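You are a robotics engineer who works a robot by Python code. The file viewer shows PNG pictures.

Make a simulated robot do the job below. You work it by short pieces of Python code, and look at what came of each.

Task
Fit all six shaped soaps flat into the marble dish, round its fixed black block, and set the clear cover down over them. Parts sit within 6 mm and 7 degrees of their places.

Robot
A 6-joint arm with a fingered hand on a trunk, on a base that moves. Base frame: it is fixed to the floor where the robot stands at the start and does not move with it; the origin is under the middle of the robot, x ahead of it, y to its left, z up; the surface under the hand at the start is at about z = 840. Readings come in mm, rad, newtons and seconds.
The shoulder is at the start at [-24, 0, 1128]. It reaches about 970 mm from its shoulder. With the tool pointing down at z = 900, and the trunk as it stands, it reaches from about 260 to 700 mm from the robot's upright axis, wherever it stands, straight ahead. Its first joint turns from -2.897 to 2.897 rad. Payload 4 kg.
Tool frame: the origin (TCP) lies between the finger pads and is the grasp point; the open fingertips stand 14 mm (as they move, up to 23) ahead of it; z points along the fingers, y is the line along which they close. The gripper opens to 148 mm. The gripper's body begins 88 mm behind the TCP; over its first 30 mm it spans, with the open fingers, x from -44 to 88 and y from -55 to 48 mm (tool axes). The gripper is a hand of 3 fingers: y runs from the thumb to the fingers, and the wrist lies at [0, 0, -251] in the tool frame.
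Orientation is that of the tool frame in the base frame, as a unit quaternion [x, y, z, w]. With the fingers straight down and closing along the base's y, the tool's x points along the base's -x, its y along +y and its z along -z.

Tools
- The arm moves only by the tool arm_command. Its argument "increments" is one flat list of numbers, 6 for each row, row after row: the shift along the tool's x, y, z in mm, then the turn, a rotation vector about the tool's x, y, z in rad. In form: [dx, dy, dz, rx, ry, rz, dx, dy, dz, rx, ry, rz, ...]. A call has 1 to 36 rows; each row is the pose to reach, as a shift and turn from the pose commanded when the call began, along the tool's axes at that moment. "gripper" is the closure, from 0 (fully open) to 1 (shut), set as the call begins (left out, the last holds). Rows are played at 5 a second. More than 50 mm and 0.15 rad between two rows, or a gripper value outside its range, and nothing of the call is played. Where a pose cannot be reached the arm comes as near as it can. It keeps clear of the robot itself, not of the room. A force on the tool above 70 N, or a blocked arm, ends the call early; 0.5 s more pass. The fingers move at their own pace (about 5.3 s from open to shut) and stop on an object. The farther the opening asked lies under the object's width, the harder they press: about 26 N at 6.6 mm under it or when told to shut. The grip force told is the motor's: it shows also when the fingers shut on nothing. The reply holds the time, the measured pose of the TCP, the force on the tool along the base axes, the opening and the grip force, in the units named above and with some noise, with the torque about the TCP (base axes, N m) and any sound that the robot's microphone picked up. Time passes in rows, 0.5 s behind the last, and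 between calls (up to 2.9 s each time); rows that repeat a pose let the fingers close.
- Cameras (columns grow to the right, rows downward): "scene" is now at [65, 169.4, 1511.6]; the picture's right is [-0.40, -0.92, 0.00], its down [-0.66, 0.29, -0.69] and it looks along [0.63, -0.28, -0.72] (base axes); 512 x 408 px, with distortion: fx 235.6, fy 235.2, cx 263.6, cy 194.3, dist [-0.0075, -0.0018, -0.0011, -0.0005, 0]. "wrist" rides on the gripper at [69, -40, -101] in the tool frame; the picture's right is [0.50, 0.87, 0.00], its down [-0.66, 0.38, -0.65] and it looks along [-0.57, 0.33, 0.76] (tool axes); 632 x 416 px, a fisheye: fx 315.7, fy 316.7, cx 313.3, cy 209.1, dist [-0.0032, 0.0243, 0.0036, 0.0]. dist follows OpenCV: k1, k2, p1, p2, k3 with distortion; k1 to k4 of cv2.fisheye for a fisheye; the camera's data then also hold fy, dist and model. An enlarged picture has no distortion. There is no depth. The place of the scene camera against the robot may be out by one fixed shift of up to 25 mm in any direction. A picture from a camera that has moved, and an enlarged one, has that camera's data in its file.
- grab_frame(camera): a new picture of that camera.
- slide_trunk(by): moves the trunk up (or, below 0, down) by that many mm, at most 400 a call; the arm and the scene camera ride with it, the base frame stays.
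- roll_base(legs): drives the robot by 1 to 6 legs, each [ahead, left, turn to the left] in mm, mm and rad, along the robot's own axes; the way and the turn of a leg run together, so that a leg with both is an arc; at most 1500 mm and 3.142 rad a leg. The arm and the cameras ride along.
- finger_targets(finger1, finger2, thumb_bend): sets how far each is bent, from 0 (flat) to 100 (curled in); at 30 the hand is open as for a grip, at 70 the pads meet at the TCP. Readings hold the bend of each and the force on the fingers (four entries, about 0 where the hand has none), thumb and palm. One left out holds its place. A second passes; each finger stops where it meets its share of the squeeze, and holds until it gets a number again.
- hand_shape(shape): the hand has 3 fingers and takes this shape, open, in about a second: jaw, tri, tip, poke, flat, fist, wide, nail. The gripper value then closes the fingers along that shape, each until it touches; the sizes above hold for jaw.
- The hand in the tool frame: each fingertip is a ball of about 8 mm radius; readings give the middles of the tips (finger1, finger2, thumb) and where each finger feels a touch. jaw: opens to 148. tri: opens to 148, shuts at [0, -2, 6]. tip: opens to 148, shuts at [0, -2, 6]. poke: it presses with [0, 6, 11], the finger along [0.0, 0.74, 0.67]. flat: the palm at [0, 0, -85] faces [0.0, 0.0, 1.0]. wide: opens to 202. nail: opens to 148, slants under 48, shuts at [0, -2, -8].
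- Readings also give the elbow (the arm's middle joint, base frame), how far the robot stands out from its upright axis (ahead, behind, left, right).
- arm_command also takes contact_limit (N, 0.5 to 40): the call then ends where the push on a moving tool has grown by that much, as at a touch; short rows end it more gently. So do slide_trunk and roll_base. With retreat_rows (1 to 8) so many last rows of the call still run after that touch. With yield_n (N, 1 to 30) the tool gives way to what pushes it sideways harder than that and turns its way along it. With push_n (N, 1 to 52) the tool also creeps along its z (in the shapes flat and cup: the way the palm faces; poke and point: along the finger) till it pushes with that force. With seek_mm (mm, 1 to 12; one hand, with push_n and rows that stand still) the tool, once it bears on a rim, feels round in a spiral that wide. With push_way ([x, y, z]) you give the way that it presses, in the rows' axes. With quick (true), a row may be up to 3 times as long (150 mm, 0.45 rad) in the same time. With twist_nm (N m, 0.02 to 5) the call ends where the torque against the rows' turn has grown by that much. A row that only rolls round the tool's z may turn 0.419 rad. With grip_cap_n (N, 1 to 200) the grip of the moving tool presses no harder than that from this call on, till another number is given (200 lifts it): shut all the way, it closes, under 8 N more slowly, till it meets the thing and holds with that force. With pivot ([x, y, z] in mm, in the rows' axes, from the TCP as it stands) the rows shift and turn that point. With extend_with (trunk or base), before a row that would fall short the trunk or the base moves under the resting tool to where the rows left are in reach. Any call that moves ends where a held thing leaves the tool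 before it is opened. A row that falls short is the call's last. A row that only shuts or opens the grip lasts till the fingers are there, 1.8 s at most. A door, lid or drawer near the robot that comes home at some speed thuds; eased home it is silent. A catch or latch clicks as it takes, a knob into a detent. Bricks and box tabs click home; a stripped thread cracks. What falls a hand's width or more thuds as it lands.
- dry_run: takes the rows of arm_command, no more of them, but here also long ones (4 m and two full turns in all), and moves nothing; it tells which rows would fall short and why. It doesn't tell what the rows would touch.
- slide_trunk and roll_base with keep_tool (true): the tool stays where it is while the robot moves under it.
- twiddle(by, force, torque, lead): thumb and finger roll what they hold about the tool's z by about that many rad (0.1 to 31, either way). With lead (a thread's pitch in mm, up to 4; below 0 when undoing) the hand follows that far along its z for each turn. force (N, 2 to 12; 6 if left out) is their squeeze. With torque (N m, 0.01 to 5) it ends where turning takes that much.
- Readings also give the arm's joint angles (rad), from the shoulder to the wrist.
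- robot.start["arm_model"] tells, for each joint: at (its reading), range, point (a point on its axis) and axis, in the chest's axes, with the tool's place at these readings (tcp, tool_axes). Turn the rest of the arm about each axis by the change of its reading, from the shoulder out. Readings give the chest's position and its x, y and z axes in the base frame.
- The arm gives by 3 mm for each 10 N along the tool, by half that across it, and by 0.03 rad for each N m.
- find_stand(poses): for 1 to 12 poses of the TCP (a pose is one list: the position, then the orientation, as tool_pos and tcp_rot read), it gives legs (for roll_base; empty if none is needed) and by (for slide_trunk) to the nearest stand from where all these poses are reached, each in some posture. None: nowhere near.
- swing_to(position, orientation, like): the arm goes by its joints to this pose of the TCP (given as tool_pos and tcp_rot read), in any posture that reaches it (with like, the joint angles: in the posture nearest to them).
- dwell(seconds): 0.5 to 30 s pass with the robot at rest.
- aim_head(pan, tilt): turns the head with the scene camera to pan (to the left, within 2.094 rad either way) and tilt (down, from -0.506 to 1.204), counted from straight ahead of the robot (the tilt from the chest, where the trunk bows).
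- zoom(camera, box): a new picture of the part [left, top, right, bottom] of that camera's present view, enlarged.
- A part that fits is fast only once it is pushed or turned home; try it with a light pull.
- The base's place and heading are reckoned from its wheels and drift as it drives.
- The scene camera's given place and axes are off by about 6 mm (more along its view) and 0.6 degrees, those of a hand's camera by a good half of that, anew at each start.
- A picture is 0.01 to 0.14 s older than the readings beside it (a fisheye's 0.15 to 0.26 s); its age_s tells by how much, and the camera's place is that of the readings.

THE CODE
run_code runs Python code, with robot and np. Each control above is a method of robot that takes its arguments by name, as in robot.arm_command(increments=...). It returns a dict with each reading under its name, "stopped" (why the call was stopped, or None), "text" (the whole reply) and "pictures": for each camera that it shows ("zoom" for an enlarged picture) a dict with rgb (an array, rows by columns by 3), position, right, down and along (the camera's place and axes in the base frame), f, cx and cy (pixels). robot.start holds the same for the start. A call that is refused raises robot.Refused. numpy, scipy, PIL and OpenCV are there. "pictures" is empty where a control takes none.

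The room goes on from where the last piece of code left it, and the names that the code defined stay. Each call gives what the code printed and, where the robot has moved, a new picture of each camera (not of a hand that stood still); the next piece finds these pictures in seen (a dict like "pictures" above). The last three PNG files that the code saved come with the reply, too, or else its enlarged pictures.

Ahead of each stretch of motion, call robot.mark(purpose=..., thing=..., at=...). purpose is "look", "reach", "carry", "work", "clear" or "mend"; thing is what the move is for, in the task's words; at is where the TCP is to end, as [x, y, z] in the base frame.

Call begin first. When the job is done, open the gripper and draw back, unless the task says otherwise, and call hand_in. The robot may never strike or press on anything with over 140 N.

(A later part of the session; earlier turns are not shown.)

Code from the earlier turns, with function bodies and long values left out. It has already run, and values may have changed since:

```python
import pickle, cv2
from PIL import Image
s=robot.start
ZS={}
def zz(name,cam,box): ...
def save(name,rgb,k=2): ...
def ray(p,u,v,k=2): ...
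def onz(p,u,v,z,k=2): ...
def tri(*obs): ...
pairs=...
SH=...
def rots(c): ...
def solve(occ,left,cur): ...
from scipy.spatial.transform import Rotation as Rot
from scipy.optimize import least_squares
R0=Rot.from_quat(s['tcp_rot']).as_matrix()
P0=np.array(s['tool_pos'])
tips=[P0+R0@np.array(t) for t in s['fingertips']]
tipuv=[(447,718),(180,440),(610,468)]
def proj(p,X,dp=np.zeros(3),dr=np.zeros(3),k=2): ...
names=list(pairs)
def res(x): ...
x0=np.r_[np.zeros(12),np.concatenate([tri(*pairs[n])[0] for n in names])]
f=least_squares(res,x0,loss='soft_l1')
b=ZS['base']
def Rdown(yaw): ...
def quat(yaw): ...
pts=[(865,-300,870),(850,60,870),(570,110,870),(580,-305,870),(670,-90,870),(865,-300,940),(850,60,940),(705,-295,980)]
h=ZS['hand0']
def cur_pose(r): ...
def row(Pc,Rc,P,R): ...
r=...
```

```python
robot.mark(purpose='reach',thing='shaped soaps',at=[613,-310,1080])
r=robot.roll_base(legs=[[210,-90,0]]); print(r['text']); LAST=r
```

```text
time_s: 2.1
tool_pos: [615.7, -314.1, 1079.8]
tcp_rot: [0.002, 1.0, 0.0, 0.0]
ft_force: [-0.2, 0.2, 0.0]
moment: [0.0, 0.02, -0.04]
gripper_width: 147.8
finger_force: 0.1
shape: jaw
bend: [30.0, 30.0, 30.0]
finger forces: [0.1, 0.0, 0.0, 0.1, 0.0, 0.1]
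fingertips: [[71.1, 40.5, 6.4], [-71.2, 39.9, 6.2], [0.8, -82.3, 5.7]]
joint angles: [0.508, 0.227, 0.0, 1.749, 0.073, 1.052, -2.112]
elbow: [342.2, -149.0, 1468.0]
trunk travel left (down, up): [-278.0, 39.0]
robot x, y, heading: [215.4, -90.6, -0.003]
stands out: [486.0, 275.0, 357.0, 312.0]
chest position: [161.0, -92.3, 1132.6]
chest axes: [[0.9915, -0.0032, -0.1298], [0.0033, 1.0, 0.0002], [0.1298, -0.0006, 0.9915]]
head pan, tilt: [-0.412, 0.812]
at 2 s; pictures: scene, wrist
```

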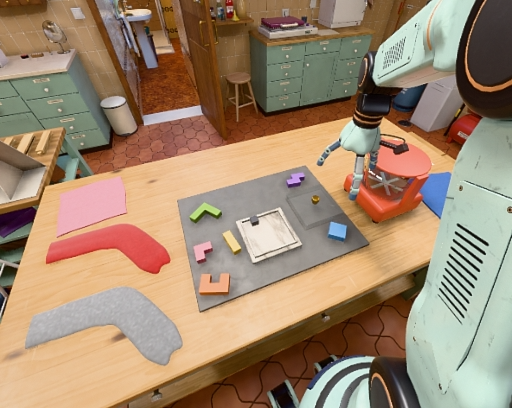

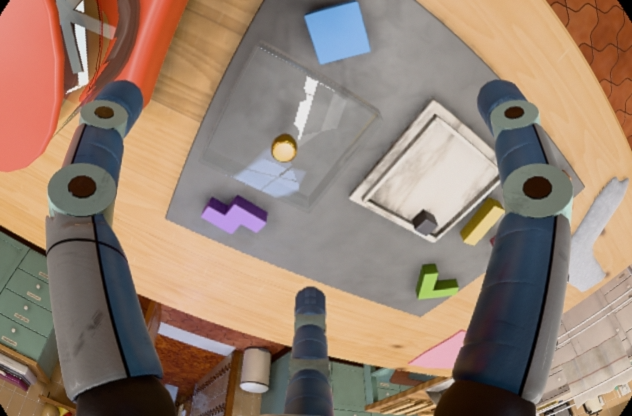

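```python
def rawproj(p,X):
    Rm=np.array([p['right'],p['down'],p['along']]).T
    q=(np.atleast_2d(X)-p['position'])@Rm
    if p.get('model')=='fisheye':
        rr=np.hypot(q[:,0],q[:,1]); th=np.arctan2(rr,q[:,2]); k=p['dist']
        td=th*(1+k[0]*th**2+k[1]*th**4+k[2]*th**6+k[3]*th**8)
        xy=q[:,:2]*(td/np.maximum(rr,1e-9))[:,None]
    else: xy=q[:,:2]/q[:,2:]
    return xy*[p['f'],p.get('fy',p['f'])]+[p['cx'],p['cy']]
RAW={}
def refresh():
    for c in('scene','wrist'): RAW[c]=robot.grab_frame(camera=c)['pictures'][c]
def zoom_at(name,cam,c,rad,dz=15):
    a=np.linspace(0,2*np.pi,12,endpoint=False)
    X=np.concatenate([np.c_[c[0]+rad*np.cos(a),c[1]+rad*np.sin(a),np.full(12,c[2]+d)] for d in(-dz,dz)])
    uv=rawproj(RAW[cam],X); H,W=RAW[cam]['rgb'].shape[:2]
    lo=np.clip(uv.min(0),0,[W-20,H-20]); hi=np.clip(uv.max(0),lo+20,[W,H])
    z=robot.zoom(camera=cam,box=[int(lo[0]),int(lo[1]),int(hi[0]),int(hi[1])]); p=z['pictures']['zoom']; p['cam']=cam; ZS[name]=p
    return p
refresh()
print({k:v for k,v in RAW['scene'].items() if k!='rgb'})
G={'dish':(668,-96,865,105),'green':(825,55,860,70),'yellow':(680,28,860,55),'pink':(682,112,860,50),'orange':(570,112,860,60),'purple':(865,-300,860,60),'blue':(580,-305,860,50),'cover':(705,-295,870,115)}
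for n,g in G.items(): zoom_at('s1'+n,'scene',g[:3],g[3])
for n in['dish','green','yellow','purple','blue','cover']: zoom_at('w1'+n,'wrist',G[n][:3],G[n][3])
def sheet(fn,ims,cols=3):
    ims=[ZS[i]['rgb'] if isinstance(i,str) else i for i in ims]
    H=max(i.shape[0] for i in ims);W=max(i.shape[1] for i in ims);rows=-(-len(ims)//cols)
    S=np.zeros((rows*H,min(cols,len(ims))*W,3),np.uint8)
    for k,i in enumerate(ims): S[k//cols*H:k//cols*H+i.shape[0],k%cols*W:k%cols*W+i.shape[1]]=i
    Image.fromarray(S).save(fn)
sheet('a.png',['s1'+n for n in G]); sheet('b.png',['w1'+n for n in['dish','green','yellow','purple','blue','cover']])
```

```text
{'position': array([ 279.8,   76.6, 1511.6]), 'right': array([-0.4 , -0.91,  0.  ]), 'down': array([-0.66,  0.29, -0.69]), 'along': array([ 0.63, -0.28, -0.73]), 'f': 235.6, 'cx': 263.6, 'cy': 194.3, 'fy': 235.2, 'dist': array([-0.01, -0.  , -0.  , -0.  ,  0.  ]), 'model': 'radial', 'age_s': 0.05}
at 2 s; pictures: a.png, b.png
```

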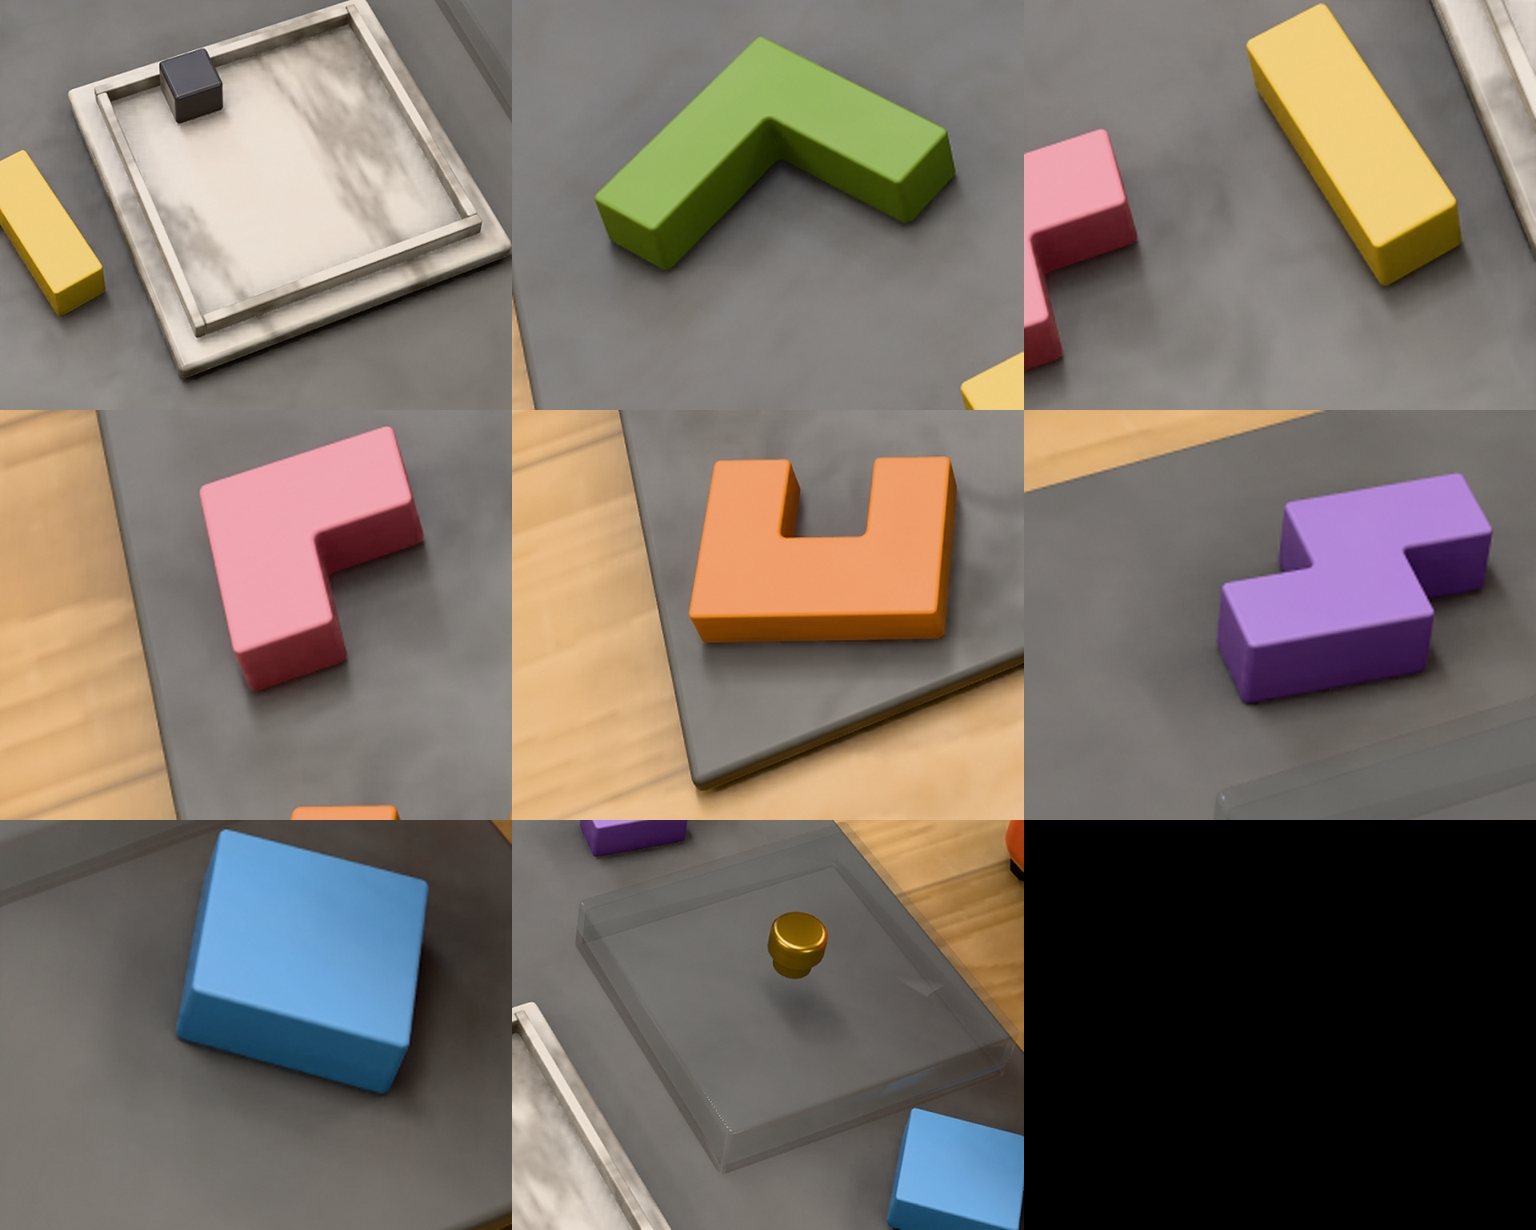

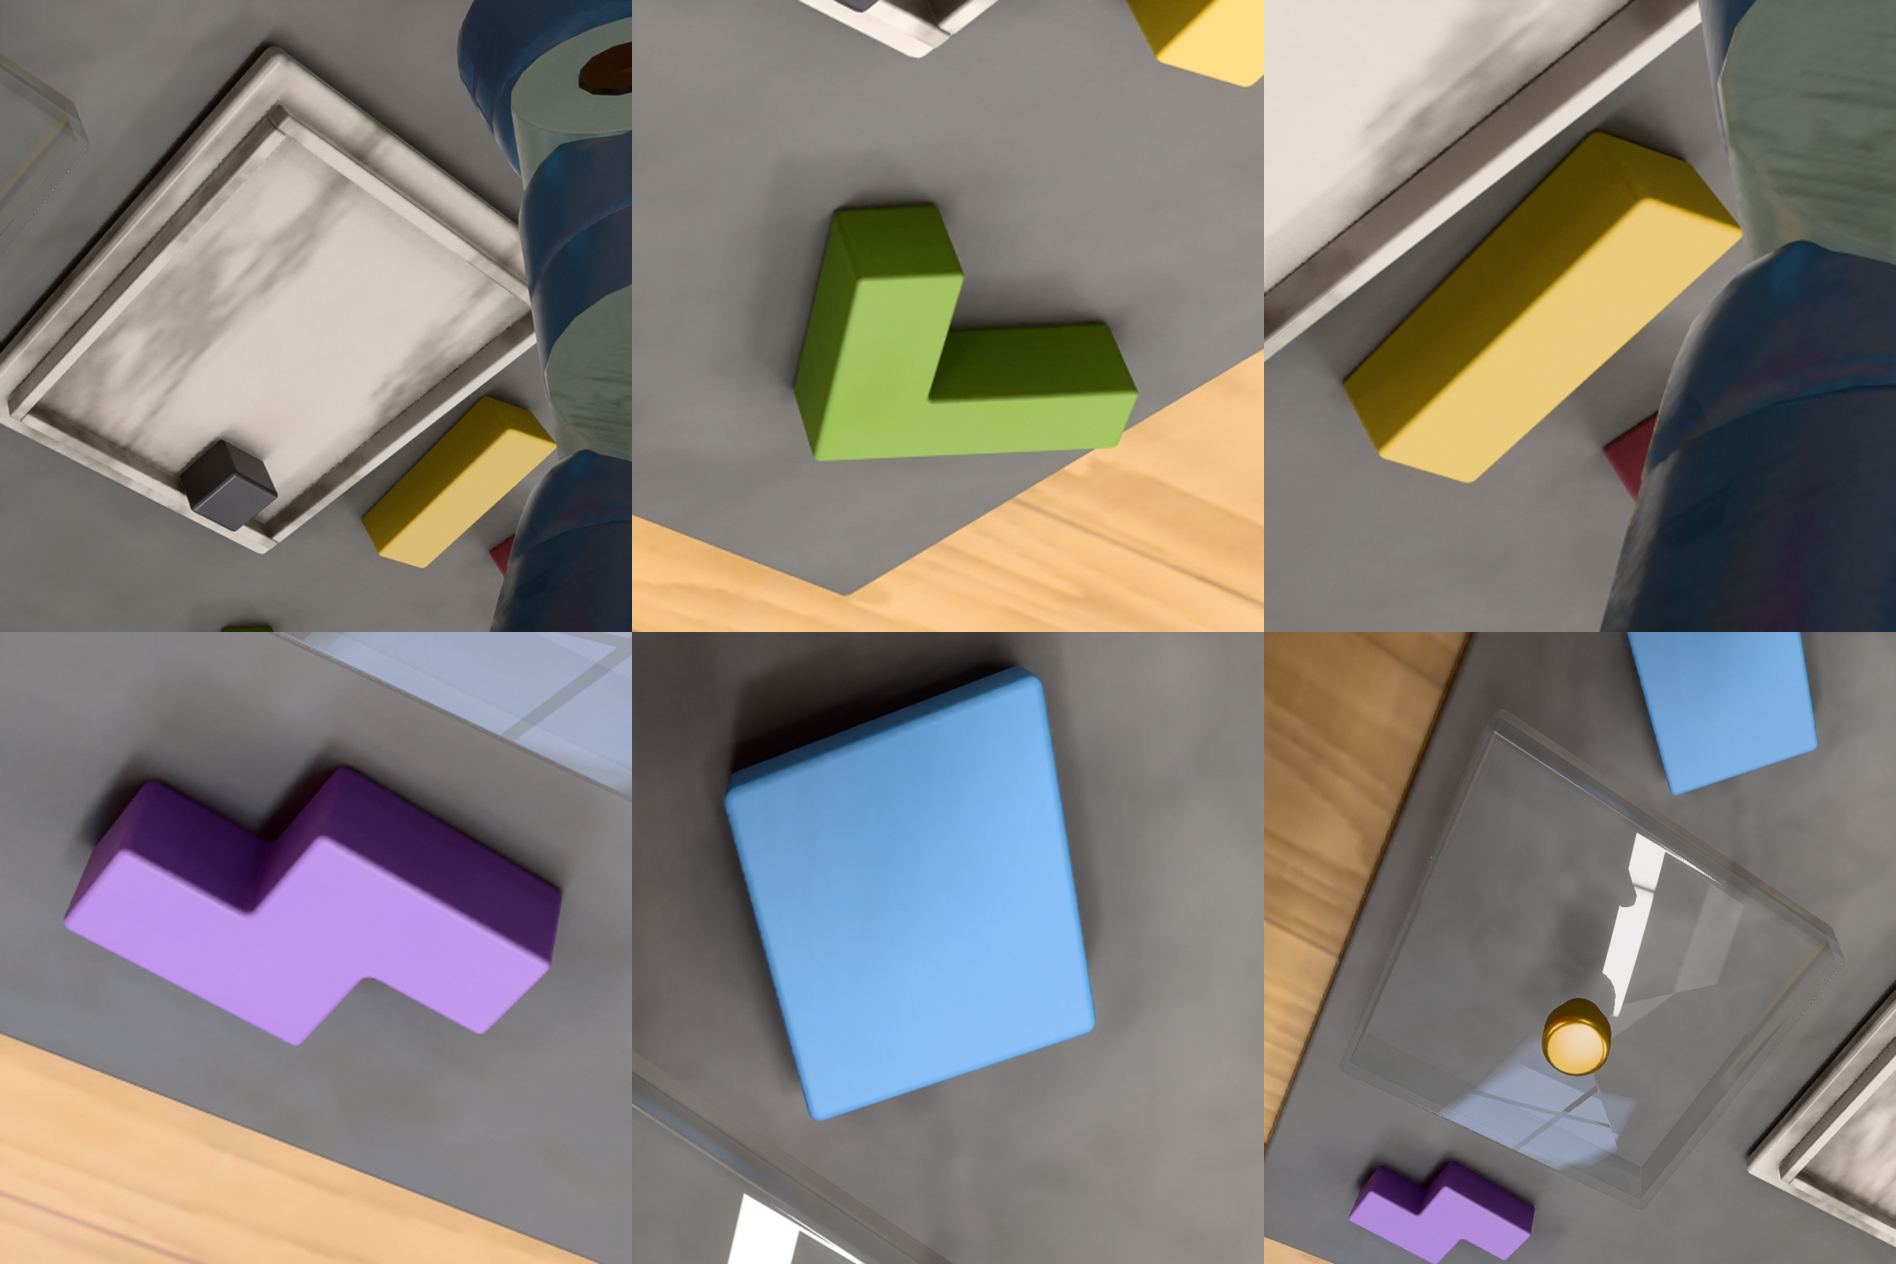

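```python
lib=r'''
from scipy.ndimage import map_coordinates, gaussian_filter
POLY={'green':[(2,0),(5,0),(5,3),(4,3),(4,1),(2,1)],'pink':[(2,1),(4,1),(4,3),(3,3),(3,2),(2,2)],
'purple':[(2,3),(4,3),(4,4),(5,4),(5,5),(3,5),(3,4),(2,4)],'orange':[(1,2),(3,2),(3,3),(2,3),(2,4),(3,4),(3,5),(1,5)],
'yellow':[(0,2),(1,2),(1,5),(0,5)],'blue':[(0,0),(2,0),(2,2),(0,2)],'block':[(4,3),(5,3),(5,4),(4,4)]}
POLY={k:np.array(v,float) for k,v in POLY.items()}
def centroid(P):
    Q=np.roll(P,-1,0);cr=P[:,0]*Q[:,1]-Q[:,0]*P[:,1];return ((P+Q)*cr[:,None]).sum(0)/(3*cr.sum())
CEN={k:centroid(v) for k,v in POLY.items()}
def normals(P):
    e=np.roll(P,-1,0)-P;e=e/np.linalg.norm(e,axis=1)[:,None];return np.c_[e[:,1],-e[:,0]]
NRM={k:normals(v) for k,v in POLY.items()}
def outline(n,M,inset=0):
    N=NRM[n];return (POLY[n]-CEN[n])*M['c']-(N+np.roll(N,1,0))*((M['gb'] if n=='block' else M['g'])/2+inset)
def Rz(a): c,s_=np.cos(a),np.sin(a);return np.array([[c,-s_,0],[s_,c,0],[0,0,1.]])
def rv(v): return cv2.Rodrigues(np.array(v,float))[0]
SQ=np.array([(-1,-1),(1,-1),(1,1),(-1,1)],float)
def target(n,M):
    R=Rz(M['dish.a']);return np.array([M['dish.x'],M['dish.y'],M['zm']+M['df']])+R@np.r_[(CEN[n]-2.5)*M['c'],0],R
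def solid(o,M):
    # -> polygon, height, R, t, bevel
    n=o.split('@')[0]
    if n in('rimi','rimo','plate'):
        R=Rz(M['dish.a']);t=np.array([M['dish.x'],M['dish.y'],M['zm']+M['df']])
        if n=='plate': return SQ*M['pw'],M['df'],R,t-[0,0,M['df']],2.
        return (SQ[::-1]*M['hw'] if n=='rimi' else SQ*(M['hw']+M['wt'])),M['wh'],R,t,M['rbw']
    if n=='block':
        t,R=target(n,M);return outline(n,M),M['hb'],R,t,M['rb']
    z=M['zm']+(M['df'] if '@d' in o else 0)+M.get(o+'.z',0)
    R=rv([M.get(o+'.rx',0),M.get(o+'.ry',0),0])@Rz(M[o+'.a']);t=np.array([M[o+'.x'],M[o+'.y'],z])
    if n=='cover': return SQ*M['cw'],M['ch'],R,t,1.
    return outline(n,M),M['h'],R,t,M['rb']
def camera(p,M):
    c=p['cam'][0];R=np.array([p['right'],p['down'],p['along']]).T
    u,_,vt=np.linalg.svd(R);R=u@vt
    o=p['position']+R@[M[c+'.x'],M[c+'.y'],M[c+'.z']];R=R@rv([M[c+'.rx'],M[c+'.ry'],M[c+'.rz']])
    sh=p['shot']
    if sh+'.x' in M:
        o=o+[M[sh+'.x'],M[sh+'.y'],M[sh+'.z']];R=rv([M[sh+'.rx'],M[sh+'.ry'],M[sh+'.rz']])@R
    if sh[1:]=='0':
        Q=Rz(M['od.a']);o=Q@o+[M['od.x'],M['od.y'],0];R=Q@R
    return o,R,p['f']*(1+M[c+'.f'])
def pj(p,cam,X):
    q=(np.atleast_2d(X)-cam[0])@cam[1];return q[:,:2]/np.maximum(q[:,2:],1e-3)*cam[2]+[p['cx'],p['cy']]
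def bp(p,M,u,v,z):
    o,R,f=camera(p,M);d=R@[(u-p['cx'])/f,(v-p['cy'])/f,1];return o+d*(z-o[2])/d[2]
def vert(o,M,i,top=1):
    P,h,R,t,_=solid(o,M);return R@np.r_[P[i],h*top]+t
def edges(sol):
    P,h,R,t,rb=sol;n=len(P);N=np.c_[normals(P),np.zeros(n)];Z=np.tile([0,0,1.],(n,1))
    B=np.c_[P,np.zeros(n)];T=B+Z*h
    A=np.r_[T,B,B];E=np.r_[np.roll(T,-1,0),np.roll(B,-1,0),T]
    N1=np.r_[Z,-Z,np.roll(N,1,0)];N2=np.r_[N,N,N]
    cvx=np.r_[np.ones(2*n,bool),np.cross(np.roll(N,1,0),N)[:,2]>0]
    return A@R.T+t,E@R.T+t,N1@R.T,N2@R.T,cvx,rb
def epts(ed,o,idx,s,sil):
    A,E,N1,N2,_,rb=ed;X=A[idx]+(E[idx]-A[idx])*s[:,None];nb=N1[idx]+N2[idx]
    m=np.cross(E[idx]-A[idx],X-o);m/=np.linalg.norm(m,axis=1)[:,None];m*=np.sign((m*nb).sum(1))[:,None]
    return X-rb*nb+rb*np.where(sil[:,None],m,nb/2**.5)
def inpoly(P,q):
    ins=np.zeros(len(q),bool)
    for a,b in zip(P,np.roll(P,-1,0)):
        if abs(a[1]-b[1])>1e-6: ins^=((a[1]>q[:,1])!=(b[1]>q[:,1]))&(q[:,0]<a[0])
    return ins
def hidden(X,o,objs,M,p=None):
    d=o-X;L=np.linalg.norm(d,axis=1)[:,None];d=d/L;ts=np.r_[np.arange(1.5,40,1.),np.arange(40,150,2.)]
    Q=(X[:,None]+d[:,None]*ts[None,:,None]).reshape(-1,3);hid=np.zeros(len(Q),bool)
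    for ob in objs:
        if ob=='rimi' or ob.startswith('cover'):continue
        P,h,R,t,_=solid(ob,M);q=(Q-t)@R;k=np.where((q[:,2]>0)&(q[:,2]<h))[0];ins=inpoly(P,q[k])
        if ob=='rimo': ins&=np.abs(q[k,:2]).max(1)>M['hw']
        hid[k[ins]]=True
    hid=hid.reshape(len(X),-1).any(1)
    if p is not None and 'balls' in p:
        for c,rad in p['balls']:
            w=c-X;tt=(w*d).sum(1);hid|=(np.linalg.norm(w-d*np.maximum(tt,0)[:,None],axis=1)<rad)
    return hid
def samples(p,ob,M,step=1.5):
    cam=camera(p,M);o=cam[0];ed=edges(solid(ob,M));A,E,N1,N2,cvx,rb=ed;n=len(A)//3
    idx=[];ss=[];sil=[]
    for i in range(len(A)):
        v=o-(A[i]+E[i])/2;v/=np.linalg.norm(v);a,b=N1[i]@v,N2[i]@v
        if not cvx[i] or (a<0 and b<0):continue
        si=(a<0)!=(b<0)
        if i>=2*n and (not si or ob[:3] in('rim','pla')):continue
        if not si and min(a,b)<.15: continue
        if ob[:3]=='rim' and i>=n and b<.2:continue
        if ob=='plate' and (i>=n or not si):continue
        L=np.linalg.norm(E[i]-A[i]);t=np.arange(3,L-2.9,step*(2 if L>100 else 1))/L
        idx+=[i]*len(t);ss+=list(t);sil+=[si]*len(t)
    idx=np.array(idx,int);ss=np.array(ss);sil=np.array(sil,bool)
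    X=epts(ed,o,idx,ss,sil);uv=pj(p,cam,X);tg=pj(p,cam,epts(ed,o,idx,ss+.001,sil))-uv;tg/=np.linalg.norm(tg,axis=1)[:,None]
    H,W=p['rgb'].shape[:2]
    Xs=A[idx]+(E[idx]-A[idx])*ss[:,None]+.2*N2[idx]+.2*np.where((idx>=n)[:,None]&(idx<2*n)[:,None],-N1[idx],N1[idx])
    ok=(uv[:,0]>6)&(uv[:,0]<W-7)&(uv[:,1]>6)&(uv[:,1]<H-7)
    if ok.any(): ok[ok]=~hidden(Xs[ok],o,p['objs'],M,p)
    nr=np.c_[-tg[:,1],tg[:,0]]
    m=np.cross(E[idx]-A[idx],X-o);m/=np.linalg.norm(m,axis=1)[:,None]
    sc=np.abs(((pj(p,cam,X+m*.1)-uv)*nr).sum(1))*10
    return dict(idx=idx[ok],s=ss[ok],sil=sil[ok],uv=uv[ok],n=nr[ok],sc=sc[ok],bot=((idx>=n)&(idx<2*n))[ok])
def measure(p,ob,M,rng):
    S=samples(p,ob,M)
    if len(S['idx'])==0:return None
    if 'sm' not in p:p['sm']=gaussian_filter(p['rgb'].astype(np.float32),(.8,.8,0))
    t=np.linspace(-rng,rng,int(rng*2/.08)+1);tg=np.c_[S['n'][:,1],-S['n'][:,0]];I=0
    for a in(-.5,0,.5):
        Q=S['uv'][:,None]+(S['n'][:,None]*t[None,:,None]+a*tg[:,None])*S['sc'][:,None,None]
        I=I+np.stack([map_coordinates(p['sm'][...,k],[Q[...,1],Q[...,0]],order=1,mode='nearest') for k in range(3)],-1)/3
    D=gaussian_filter(I,(0,2,0),order=(0,1,0))/(t[1]-t[0]);g=np.linalg.norm(D,axis=2)
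    if ob.split('@')[0] in SH:
        C=I/(I.sum(2,keepdims=True)+30);gc=np.linalg.norm(D-D.mean(2,keepdims=True),axis=2)*2
        g=np.where(S['sil'][:,None],gc,g)
    k=(g*np.exp(-.5*(t/rng)**2)).argmax(1);gm=g[np.arange(len(k)),k]
    for _ in range(6):
        k=np.clip(k,1,len(t)-2);ar=np.arange(len(k));k=k+np.argmax(np.c_[g[ar,k-1],g[ar,k],g[ar,k+1]],1)-1
    ok=(k>1)&(k<len(t)-2)&(gm>12)
    S['m']=S['uv']+S['n']*(t[k]*S['sc'])[:,None];S['off']=t[k]
    S['w']=np.where(S['bot'],.4,np.where(S['sil'],1,.6))
    S={a:b[ok] for a,b in S.items()}
    return S if ok.sum()>2 else None
def eres(p,ob,S,M):
    cam=camera(p,M);X=epts(edges(solid(ob,M)),cam[0],S['idx'],S['s'],S['sil'])
    return ((pj(p,cam,X)-S['m'])*S['n']).sum(1)/S['sc']
class Spy(dict):
    def __init__(s,d):dict.__init__(s,d);s.used=set()
    def __getitem__(s,k):s.used.add(k);return dict.__getitem__(s,k)
    def get(s,k,d=None):s.used.add(k);return dict.get(s,k,d)
def isang(k):return k.split('.')[-1] in('a','rx','ry','rz','f')
def gn(blocks,M,free,its=5,rob=.3):
    # blocks: (fun(M)->res in mm, weight)
    ix={k:i for i,k in enumerate(free)};deps=[]
    for fn,w in blocks:
        sp=Spy(M);fn(sp);deps.append([k for k in sp.used if k in ix])
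    for it in range(its):
        H=np.zeros((len(free),)*2);b=np.zeros(len(free))
        for (fn,w),dp in zip(blocks,deps):
            if not dp:continue
            r=fn(M);J=[]
            for k in dp:
                e=1e-5 if isang(k) else 1e-3;M[k]+=e;J.append((fn(M)-r)/e);M[k]-=e
            J=np.array(J);W=w**2/(1+(r/rob)**2);ii=[ix[k] for k in dp]
            H[np.ix_(ii,ii)]+=(J*W)@J.T;b[ii]+=(J*W)@r
        for k,i in ix.items():
            m,sg=PR.get(k,(M[k],1 if isang(k) else 100));H[i,i]+=1/sg**2;b[i]+=(M[k]-m)/sg**2
        d=np.linalg.solve(H,-b)
        for k,i in ix.items():M[k]+=d[i]
    return dict(zip(free,np.sqrt(np.diag(np.linalg.inv(H)))))
def efit(views,M,free,rngs=(2.5,1.2,.8),only=None,extra=[],verbose=False):
    for rng in rngs:
        bl=[];info=[]
        for v in views:
            p=ZS[v]
            for ob in p['objs']:
                if only and ob not in only:continue
                S=measure(p,ob,M,rng)
                if S is None:continue
                bl.append(((lambda M,p=p,ob=ob,S=S:eres(p,ob,S,M)),S['w']/.6));info.append((v,ob))
        sd=gn(bl+extra,M,free,its=3,rob=max(.2,rng/4))
    rs=[fn(M) for fn,w in bl]
    if verbose:
        for (v,ob),r in zip(info,rs):print(v,ob,len(r),'med %.2f'%np.median(np.abs(r)),end='; ')
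    print('n',sum(map(len,rs)),'median res %.3f'%np.median(np.abs(np.concatenate(rs))))
    return sd
def show(M,sd):
    print('; '.join('%s %.2f(%.2f)'%((k,M[k]*57.296,sd[k]*57.296) if isang(k) and k[-1]!='f' else (k,M[k]*100,sd[k]*100) if k[-2:]=='.f' else (k,M[k],sd[k])) for k in sd))
def overlay(v,M,objs=None):
    p=ZS[v];im=p['rgb'].copy()
    for ob in objs or p['objs']:
        for u in samples(p,ob,M)['uv']:cv2.circle(im,(int(u[0]*16),int(u[1]*16)),14,(0,255,255) if ob[:4]!='blue' else (255,0,0),-1,cv2.LINE_AA,4)
    return im
AX6=['x','y','z','rx','ry','rz']
def addshot(sh,sp=.3,sr=.001):
    for a in AX6:M[sh+'.'+a]=0.;PR[sh+'.'+a]=(0,sr if a[0]=='r' else sp)
'''
exec(lib)
M=dict(c=26.7,g=2.4,gb=2.4,h=21,hb=21,zm=848,df=7,hw=67.5,wt=5,wh=11,pw=84,rb=1.2,rbw=.6)
PR={'zm':(847,5),'rb':(1.2,.3),'rbw':(.6,.2),'od.x':(0,3),'od.y':(0,3),'od.a':(0,.01),'s.f':(0,.003),'w.f':(0,.003)}
for k in['od.x','od.y','od.a','s.f','w.f']:M[k]=0.
for a in AX6:
    M['s.'+a]=M['w.'+a]=0.;PR['s.'+a]=(0,.008 if a[0]=='r' else 15);PR['w.'+a]=(0,.005 if a[0]=='r' else 3)
for n,a in dict(dish=0,green=37,yellow=-80,pink=90,orange=-23,purple=80,blue=-44).items():
    M[n+'.x'],M[n+'.y'],M[n+'.a']=float(G[n][0]),float(G[n][1]),np.radians(a)
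DISH=['rimi','rimo','block','plate'];SOAPS=list(SH)
V=[]
for k,p in ZS.items():
    if k in('hand0','base','wf'): p['cam']='scene';p['shot']='s0';continue
    p['cam']='wrist' if k[0]=='w' else 'scene';p['shot']=p['cam'][0]+('1' if k[1]=='1' else '0');p['objs']=DISH+SOAPS;V.append(k)
OB=[]
def ob_(v,o,pts,off=(0,0),k=1,top=1):
    for i,uv in (pts.items() if isinstance(pts,dict) else enumerate(pts)): OB.append((v,o,i,top,(np.array(uv,float)-off+.5)/k-.5))
ob_('s1green','green',[(946,129),(760,36),(595,198),(655,229),(770,116),(898,183)],(512,0))
ob_('w1green','green',[(858,280),(816,461),(1118,446),(1138,392),(929,402),(964,275)],(632,0))
ob_('s1pink','pink',[(392,426),(200,487),(237,655),(331,619),(315,535),(413,501)],(0,410))
ob_('s1orange','orange',[(939,611),(950,456),(875,458),(866,536),(780,538),(791,459),(714,461),(689,615)],(512,410))
ob_('s1yellow','yellow',[(1376,248),(1456,201),(1325,2),(1246,42)],(1024,0))
ob_('s1purple','purple',[(1462,473),(1286,502),(1313,567),(1221,584),(1248,646),(1433,612),(1403,550),(1493,533)],(1024,410))
ob_('s1blue','blue',[(409,1047),(429,881),(222,828),(191,989)],(0,820))
ob_('s1dish','rimi',{3:(463,216),2:(346,12),1:(109,94),0:(203,320)})
ob_('dish','rimi',{3:(800,452),0:(367,583),2:(616,164)},k=2);ob_('wdish','rimi',{3:(458,381),0:(1049,641),2:(167,781)},k=2)
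ob_('left','yellow',[(637,443),(699,412),(592,284),(530,311)],k=2);ob_('wleft','yellow',[(362,499),(273,476),(138,653),(222,673)],k=2)
ob_('left','orange',{0:(588,728),7:(335,730),1:(599,599),6:(355,602)},k=2);ob_('wleft','orange',{0:(864,314),7:(988,489),1:(649,404),6:(784,571)},k=2)
ob_('right','blue',[(766,712),(788,604),(626,570),(596,675)],k=2);ob_('wright','blue',[(744,201),(510,273),(668,487),(887,424)],k=2)
ob_('right','purple',{4:(187,236)},k=2);ob_('wright','purple',{4:(648,1104)},k=2)
ob_('wright','purple',{4:(674,1043)},k=2,top=0);ob_('wleft','orange',{0:(834,245)},k=2,top=0);ob_('wleft','yellow',{1:(264,407)},k=2,top=0)
ob_('w1purple','purple',{0:(62,921),1:(298,1047),3:(483,1036),4:(552,965),5:(322,835),7:(124,848)},(0,632))
ob_('w1blue','blue',{0:(724,795),1:(813,1123),2:(1097,1028),3:(1042,672)},(632,632))
ob_('w1yellow','yellow',{0:(1744,233),1:(1645,196),2:(1379,456),3:(1471,484)},(1264,0))
ob_('wdish','block',{0:(562,882)},k=2);ob_('wdish','block',{0:(565,804),3:(657,838)},k=2,top=0);ob_('dish','block',{0:(401,305),3:(324,327)},k=2,top=0)
def pblock(v,o,i,top,uv,w=1/.6):
    def fn(M):
        p=ZS[v];cam=camera(p,M);X=vert(o,M,i,top);return (pj(p,cam,X)[0]-uv)*((X-cam[0])@cam[1][:,2])/cam[2]
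    return fn,w
CAMP=[c+'.'+a for c in 'sw' for a in AX6]+['od.x','od.y','od.a']
def xya(*ns):return [n+'.'+a for n in ns for a in 'xya']
bl=[pblock(*o) for o in OB]
fr=['c','g','h','zm','df','hw','wh','hb']+CAMP+xya('dish',*SOAPS)
gn(bl,M,fr,5,100);sd=gn(bl,M,fr,5,1);show(M,sd);print(np.sort(np.abs(np.concatenate([f(M) for f,w in bl])))[-10:])
fr+=['wt','pw','gb','rb','rbw']
import time;t0=time.time()
sd=efit(V,M,fr,verbose=True);show(M,sd);print(time.time()-t0)
sheet('a.png',[overlay(v,M) for v in['s1dish','w1dish','wdish','s1orange','w1purple','w1green']])
```

```text
c 26.23(0.27); g 1.60(0.22); h 20.52(0.52); zm 849.73(3.54); df 13.76(0.75); hw 66.19(0.67); wh 8.72(0.60); hb 20.23(0.88); s.x -6.96(4.76); s.y 5.19(3.64); s.z -2.26(6.31); s.rx -0.69(0.14); s.ry 0.23(0.21); s.rz -0.01(0.19); w.x -0.32(2.94); w.y -0.77(2.81); w.z 0.41(2.77); w.rx 0.38(0.12); w.ry -0.07(0.17); w.rz -0.11(0.18); od.x 3.87(2.06); od.y -2.30(1.47); od.a -0.14(0.08); dish.x 664.76(3.41); dish.y -104.17(3.77); dish.a -1.46(0.27); green.x 830.82(4.47); green.y 59.53(4.99); green.a 35.22(0.36); yellow.x 678.11(3.60); yellow.y 14.72(4.55); yellow.a -80.83(0.35); pink.x 682.65(3.79); pink.y 107.58(5.26); pink.a 87.47(0.58); orange.x 567.38(3.49); orange.y 101.67(5.18); orange.a -22.86(0.35); purple.x 846.87(4.24); purple.y -309.37(3.25); purple.a 79.56(0.39); blue.x 579.04(3.04); blue.y -306.93(3.02); blue.a -68.29(0.76)
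[13.27 13.91 14.01 19.63 21.56 22.47 58.55 60.63 64.23 82.74]
dish rimi 209 med 0.16; dish rimo 276 med 0.28; dish block 100 med 0.24; dish plate 101 med 0.14; dish yellow 183 med 0.32; dish orange 21 med 0.28; left rimi 114 med 0.16; left rimo 176 med 0.24; left block 100 med 0.24; left plate 40 med 0.27; left green 312 med 0.17; left yellow 216 med 0.31; left pink 182 med 0.34; left orange 278 med 0.33; right rimi 104 med 0.22; right rimo 95 med 0.35; right plate 65 med 0.18; right purple 255 med 0.26; right blue 64 med 0.40; wdish rimi 218 med 0.23; wdish rimo 259 med 0.20; wdish block 90 med 0.12; wdish plate 56 med 0.34; wdish green 80 med 0.16; wdish yellow 216 med 0.34; wdish pink 55 med 0.25; wleft rimi 80 med 0.18; wleft rimo 83 med 0.17; wleft plate 47 med 0.34; wleft green 164 med 0.29; wleft yellow 216 med 0.27; wleft pink 204 med 0.17; wleft orange 255 med 0.49; wright rimi 60 med 0.23; wright rimo 89 med 0.19; wright plate 8 med 0.52; wright purple 219 med 0.16; wright blue 64 med 0.45; matc orange 216 med 0.33; s1dish rimi 242 med 0.28; s1dish rimo 168 med 0.09; s1dish block 101 med 0.27; s1dish plate 99 med 0.23; s1dish yellow 159 med 0.17; s1green green 300 med 0.36; s1green yellow 22 med 0.61; s1yellow rimi 7 med 0.12; s1yellow yellow 215 med 0.22; s1yellow pink 90 med 0.15; s1pink pink 175 med 0.16; s1pink orange 16 med 0.14; s1orange orange 283 med 0.10; s1purple purple 257 med 0.54; s1blue blue 49 med 0.43; s1cover rimi 78 med 0.18; s1cover rimo 43 med 0.14; s1cover plate 47 med 0.07; s1cover purple 51 med 0.45; s1cover blue 33 med 0.38; w1dish rimi 228 med 0.34; w1dish rimo 176 med 0.32; w1dish block 99 med 0.47; w1dish plate 98 med 0.12; w1dish yellow 216 med 0.29; w1dish pink 21 med 0.52; w1green rimi 6 med 0.04; w1green rimo 12 med 0.33; w1green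 plate 16 med 0.09; w1green green 264 med 0.53; w1green yellow 34 med 0.29; w1yellow rimi 62 med 0.25; w1yellow rimo 35 med 0.27; w1yellow plate 37 med 0.27; w1yellow yellow 216 med 0.21; w1yellow pink 33 med 0.52; w1purple purple 238 med 0.23; w1blue blue 30 med 0.35; w1cover rimi 59 med 0.34; w1cover rimo 72 med 0.33; w1cover plate 32 med 0.03; w1cover purple 226 med 0.23; w1cover blue 21 med 0.36; n 10236 median res 0.267
c 26.83(0.25); g 0.99(0.10); h 22.17(0.25); zm 841.08(3.50); df 12.56(0.21); hw 67.95(0.63); wh 10.33(0.18); hb 22.70(0.28); s.x -14.09(4.31); s.y 13.17(2.92); s.z -10.78(6.08); s.rx -0.40(0.02); s.ry 0.46(0.16); s.rz -0.23(0.17); w.x -0.70(2.94); w.y 0.82(2.81); w.z -3.00(2.76); w.rx 0.91(0.03); w.ry -0.19(0.15); w.rz -0.15(0.17); od.x -1.12(2.03); od.y 1.14(1.22); od.a -0.21(0.02); dish.x 665.73(3.31); dish.y -100.77(3.69); dish.a -1.55(0.23); green.x 832.82(4.33); green.y 65.34(4.88); green.a 34.97(0.27); yellow.x 678.37(3.52); yellow.y 20.58(4.45); yellow.a -80.93(0.25); pink.x 682.75(3.70); pink.y 114.85(5.13); pink.a 87.69(0.29); orange.x 565.11(3.44); orange.y 108.87(5.05); orange.a -22.84(0.26); purple.x 852.45(4.14); purple.y -311.10(3.20); purple.a 80.16(0.26); blue.x 577.38(2.96); blue.y -309.03(2.96); blue.a -61.71(0.62); wt 4.94(0.12); pw 84.63(0.77); gb 1.83(0.14); rb 1.14(0.18); rbw 0.52(0.18)
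4.364478826522827
at 2 s; pictures: a.png
```

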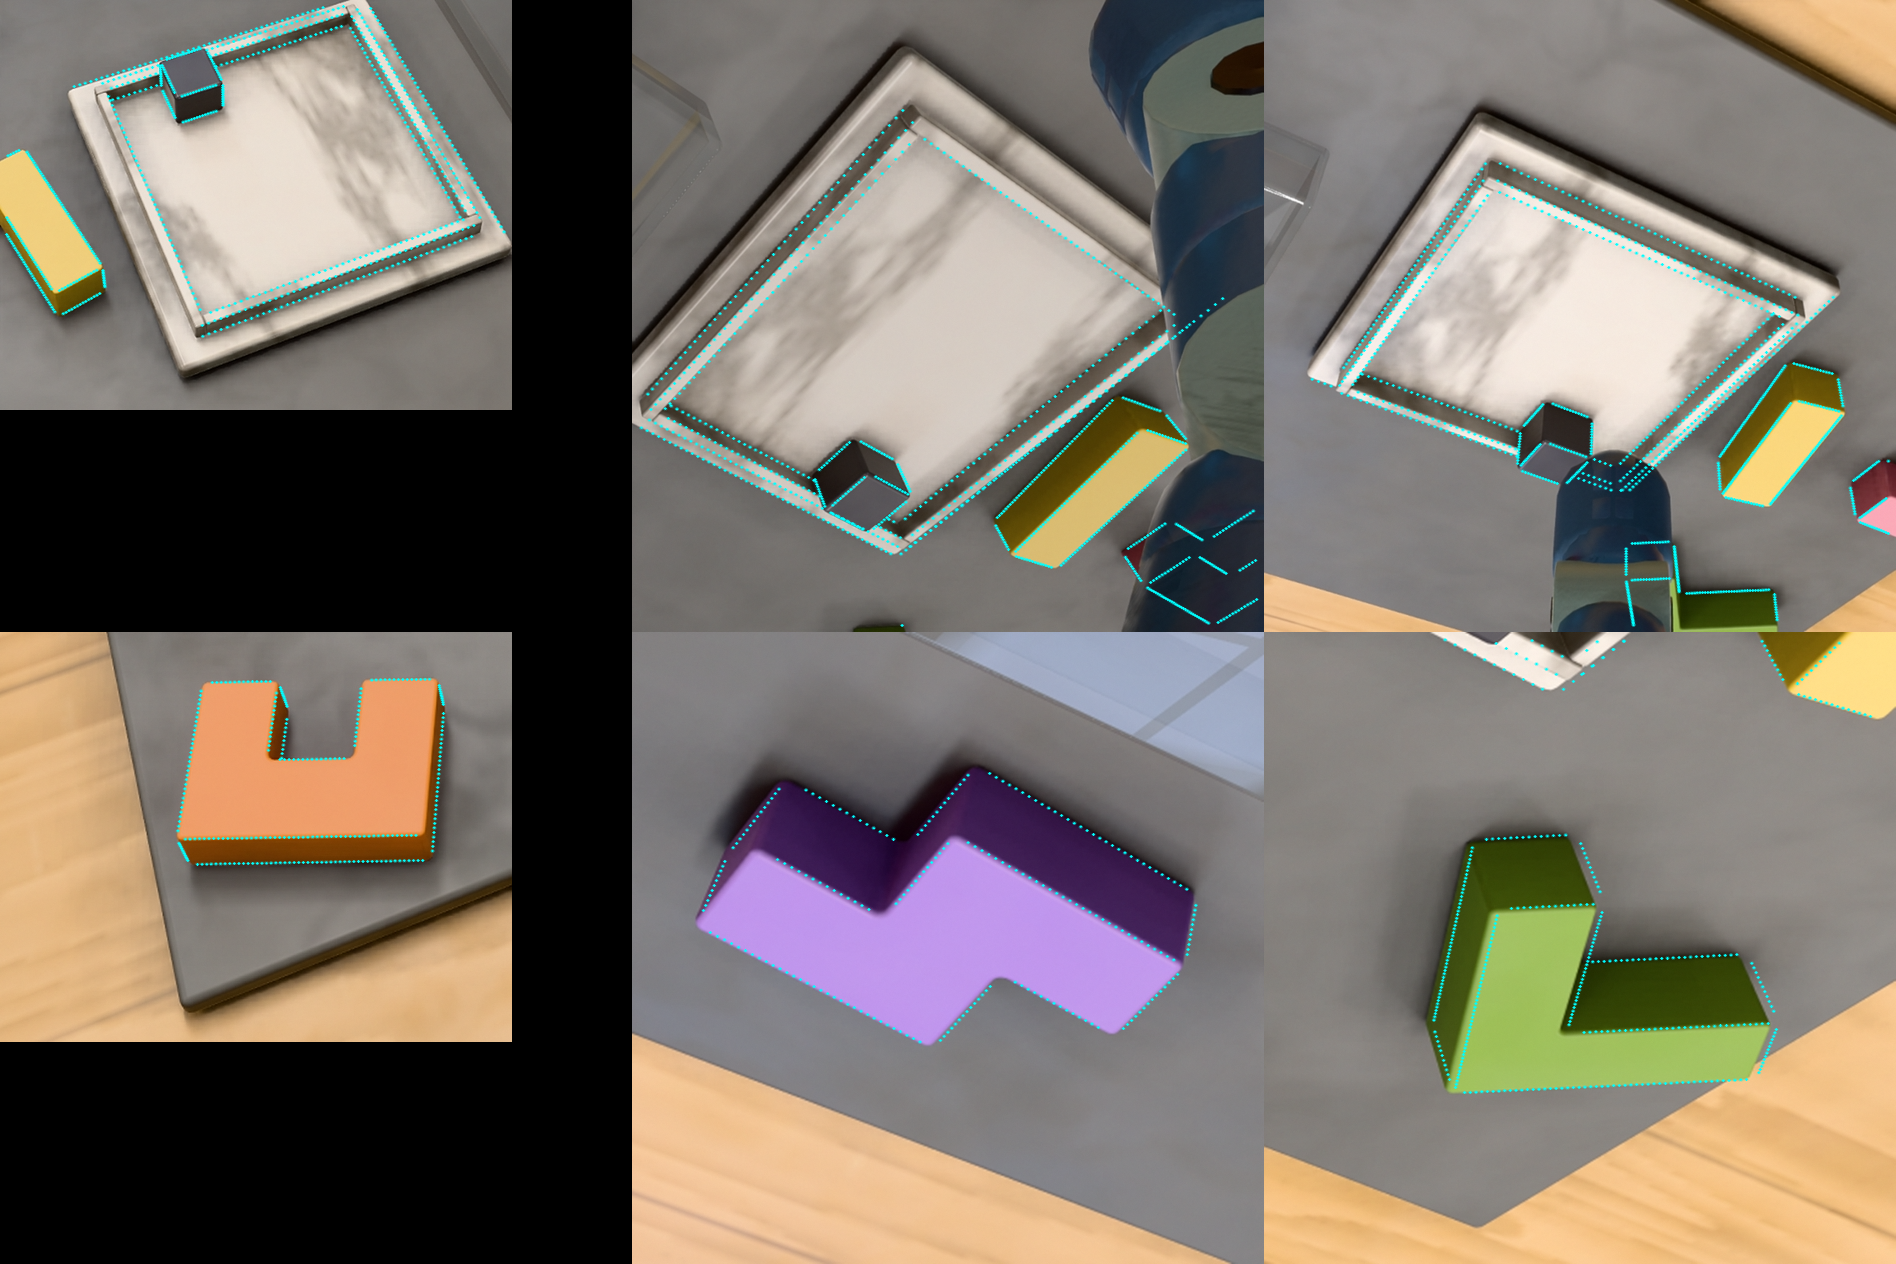

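```python
OB=[o for o in OB if o[0]!='w1blue']
ob_('w1blue','blue',{1:(724,795),2:(813,1123),3:(1097,1028),0:(1042,672)},(632,632))
for sh in['s0','w0','s1','w1']:addshot(sh,.5,.002)
SHP=[sh+'.'+a for sh in['s0','w0','s1','w1'] for a in AX6]
bl=[pblock(*o) for o in OB]
gn(bl,M,xya('blue'),8,100)
fr=['c','g','h','zm','df','hw','wh','hb','wt','pw','gb','rb','rbw','s.f','w.f']+CAMP+xya('dish',*SOAPS)+SHP
PR['s.f']=PR['w.f']=(0,.01)
sd=efit(V,M,fr,rngs=(2.5,2,1.2,.8,.8),verbose=True);show(M,sd)
sheet('a.png',[overlay(v,M) for v in['s1dish','s1yellow','w1blue','s1orange','w1purple','w1green']])
```

```text
dish rimi 230 med 0.09; dish rimo 269 med 0.09; dish block 99 med 0.08; dish plate 99 med 0.16; dish yellow 181 med 0.16; dish orange 20 med 0.16; left rimi 120 med 0.16; left rimo 173 med 0.09; left block 98 med 0.17; left plate 40 med 0.24; left green 304 med 0.08; left yellow 211 med 0.16; left pink 176 med 0.16; left orange 268 med 0.15; right rimi 119 med 0.08; right rimo 94 med 0.08; right plate 64 med 0.08; right purple 243 med 0.16; right blue 177 med 0.08; wdish rimi 210 med 0.08; wdish rimo 256 med 0.08; wdish block 88 med 0.16; wdish plate 51 med 0.08; wdish green 77 med 0.16; wdish yellow 211 med 0.16; wdish pink 53 med 0.16; wleft rimi 79 med 0.15; wleft rimo 85 med 0.08; wleft plate 46 med 0.16; wleft green 159 med 0.24; wleft yellow 211 med 0.08; wleft pink 196 med 0.08; wleft orange 246 med 0.16; wright rimi 58 med 0.08; wright rimo 87 med 0.08; wright plate 4 med 0.17; wright purple 209 med 0.08; wright blue 208 med 0.16; matc orange 268 med 0.08; s1dish rimi 238 med 0.09; s1dish rimo 162 med 0.08; s1dish block 98 med 0.23; s1dish plate 99 med 0.07; s1dish yellow 156 med 0.08; s1green green 304 med 0.08; s1green yellow 20 med 0.16; s1yellow rimi 6 med 0.45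; s1yellow yellow 210 med 0.08; s1yellow pink 87 med 0.07; s1pink pink 168 med 0.07; s1pink orange 15 med 0.08; s1orange orange 274 med 0.08; s1purple purple 246 med 0.16; s1blue blue 177 med 0.09; s1cover rimi 76 med 0.09; s1cover rimo 42 med 0.07; s1cover plate 47 med 0.08; s1cover purple 53 med 0.16; s1cover blue 96 med 0.08; w1dish rimi 221 med 0.15; w1dish rimo 171 med 0.08; w1dish block 98 med 0.16; w1dish plate 96 med 0.08; w1dish yellow 211 med 0.16; w1dish pink 24 med 0.24; w1green rimi 5 med 0.08; w1green rimo 11 med 0.08; w1green plate 17 med 0.00; w1green green 312 med 0.08; w1green yellow 34 med 0.31; w1yellow rimi 60 med 0.32; w1yellow rimo 34 med 0.16; w1yellow plate 36 med 0.16; w1yellow yellow 211 med 0.08; w1yellow pink 33 med 0.25; w1purple purple 227 med 0.08; w1blue blue 146 med 0.08; w1cover rimi 59 med 0.08; w1cover rimo 73 med 0.15; w1cover plate 31 med 0.00; w1cover purple 217 med 0.08; w1cover blue 81 med 0.01; n 10769 median res 0.084
c 26.58(0.26); g 0.99(0.08); h 21.81(0.24); zm 846.60(3.53); df 11.91(0.18); hw 67.27(0.65); wh 9.82(0.16); hb 22.37(0.27); wt 4.95(0.12); pw 83.55(0.80); gb 1.84(0.12); rb 0.90(0.14); rbw 0.42(0.18); s.f -0.43(0.22); w.f 0.35(0.18); s.x -7.87(4.37); s.y 14.22(2.97); s.z -3.20(6.29); s.rx -0.09(0.09); s.ry 0.01(0.18); s.rz 0.22(0.18); w.x -0.61(2.94); w.y 0.30(2.81); w.z -0.35(2.77); w.rx 0.23(0.09); w.ry -0.12(0.16); w.rz -0.14(0.18); od.x 0.48(2.07); od.y -1.29(1.39); od.a -0.04(0.08); dish.x 668.30(3.40); dish.y -100.60(3.77); dish.a -1.67(0.24); green.x 835.59(4.49); green.y 64.72(5.01); green.a 35.01(0.26); yellow.x 680.69(3.62); yellow.y 19.33(4.55); yellow.a -80.73(0.25); pink.x 685.88(3.82); pink.y 112.87(5.25); pink.a 87.59(0.28); orange.x 568.89(3.53); orange.y 106.77(5.16); orange.a -22.87(0.26); purple.x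 852.36(4.28); purple.y -308.05(3.28); purple.a 80.18(0.26); blue.x 578.49(3.02); blue.y -311.21(3.00); blue.a -42.94(0.27); s0.x -0.51(0.46); s0.y 0.38(0.46); s0.z 0.13(0.40); s0.rx 0.01(0.08); s0.ry 0.03(0.08); s0.rz -0.03(0.09); w0.x 0.53(0.47); w0.y -0.41(0.46); w0.z -0.43(0.38); w0.rx -0.04(0.08); w0.ry 0.03(0.08); w0.rz -0.08(0.09); s1.x 0.50(0.46); s1.y -0.36(0.45); s1.z -0.14(0.40); s1.rx -0.00(0.08); s1.ry -0.03(0.08); s1.rz 0.02(0.09); w1.x -0.52(0.47); w1.y 0.40(0.46); w1.z 0.44(0.38); w1.rx -0.01(0.08); w1.ry -0.02(0.08); w1.rz 0.08(0.09)
at 2 s; pictures: a.png
```

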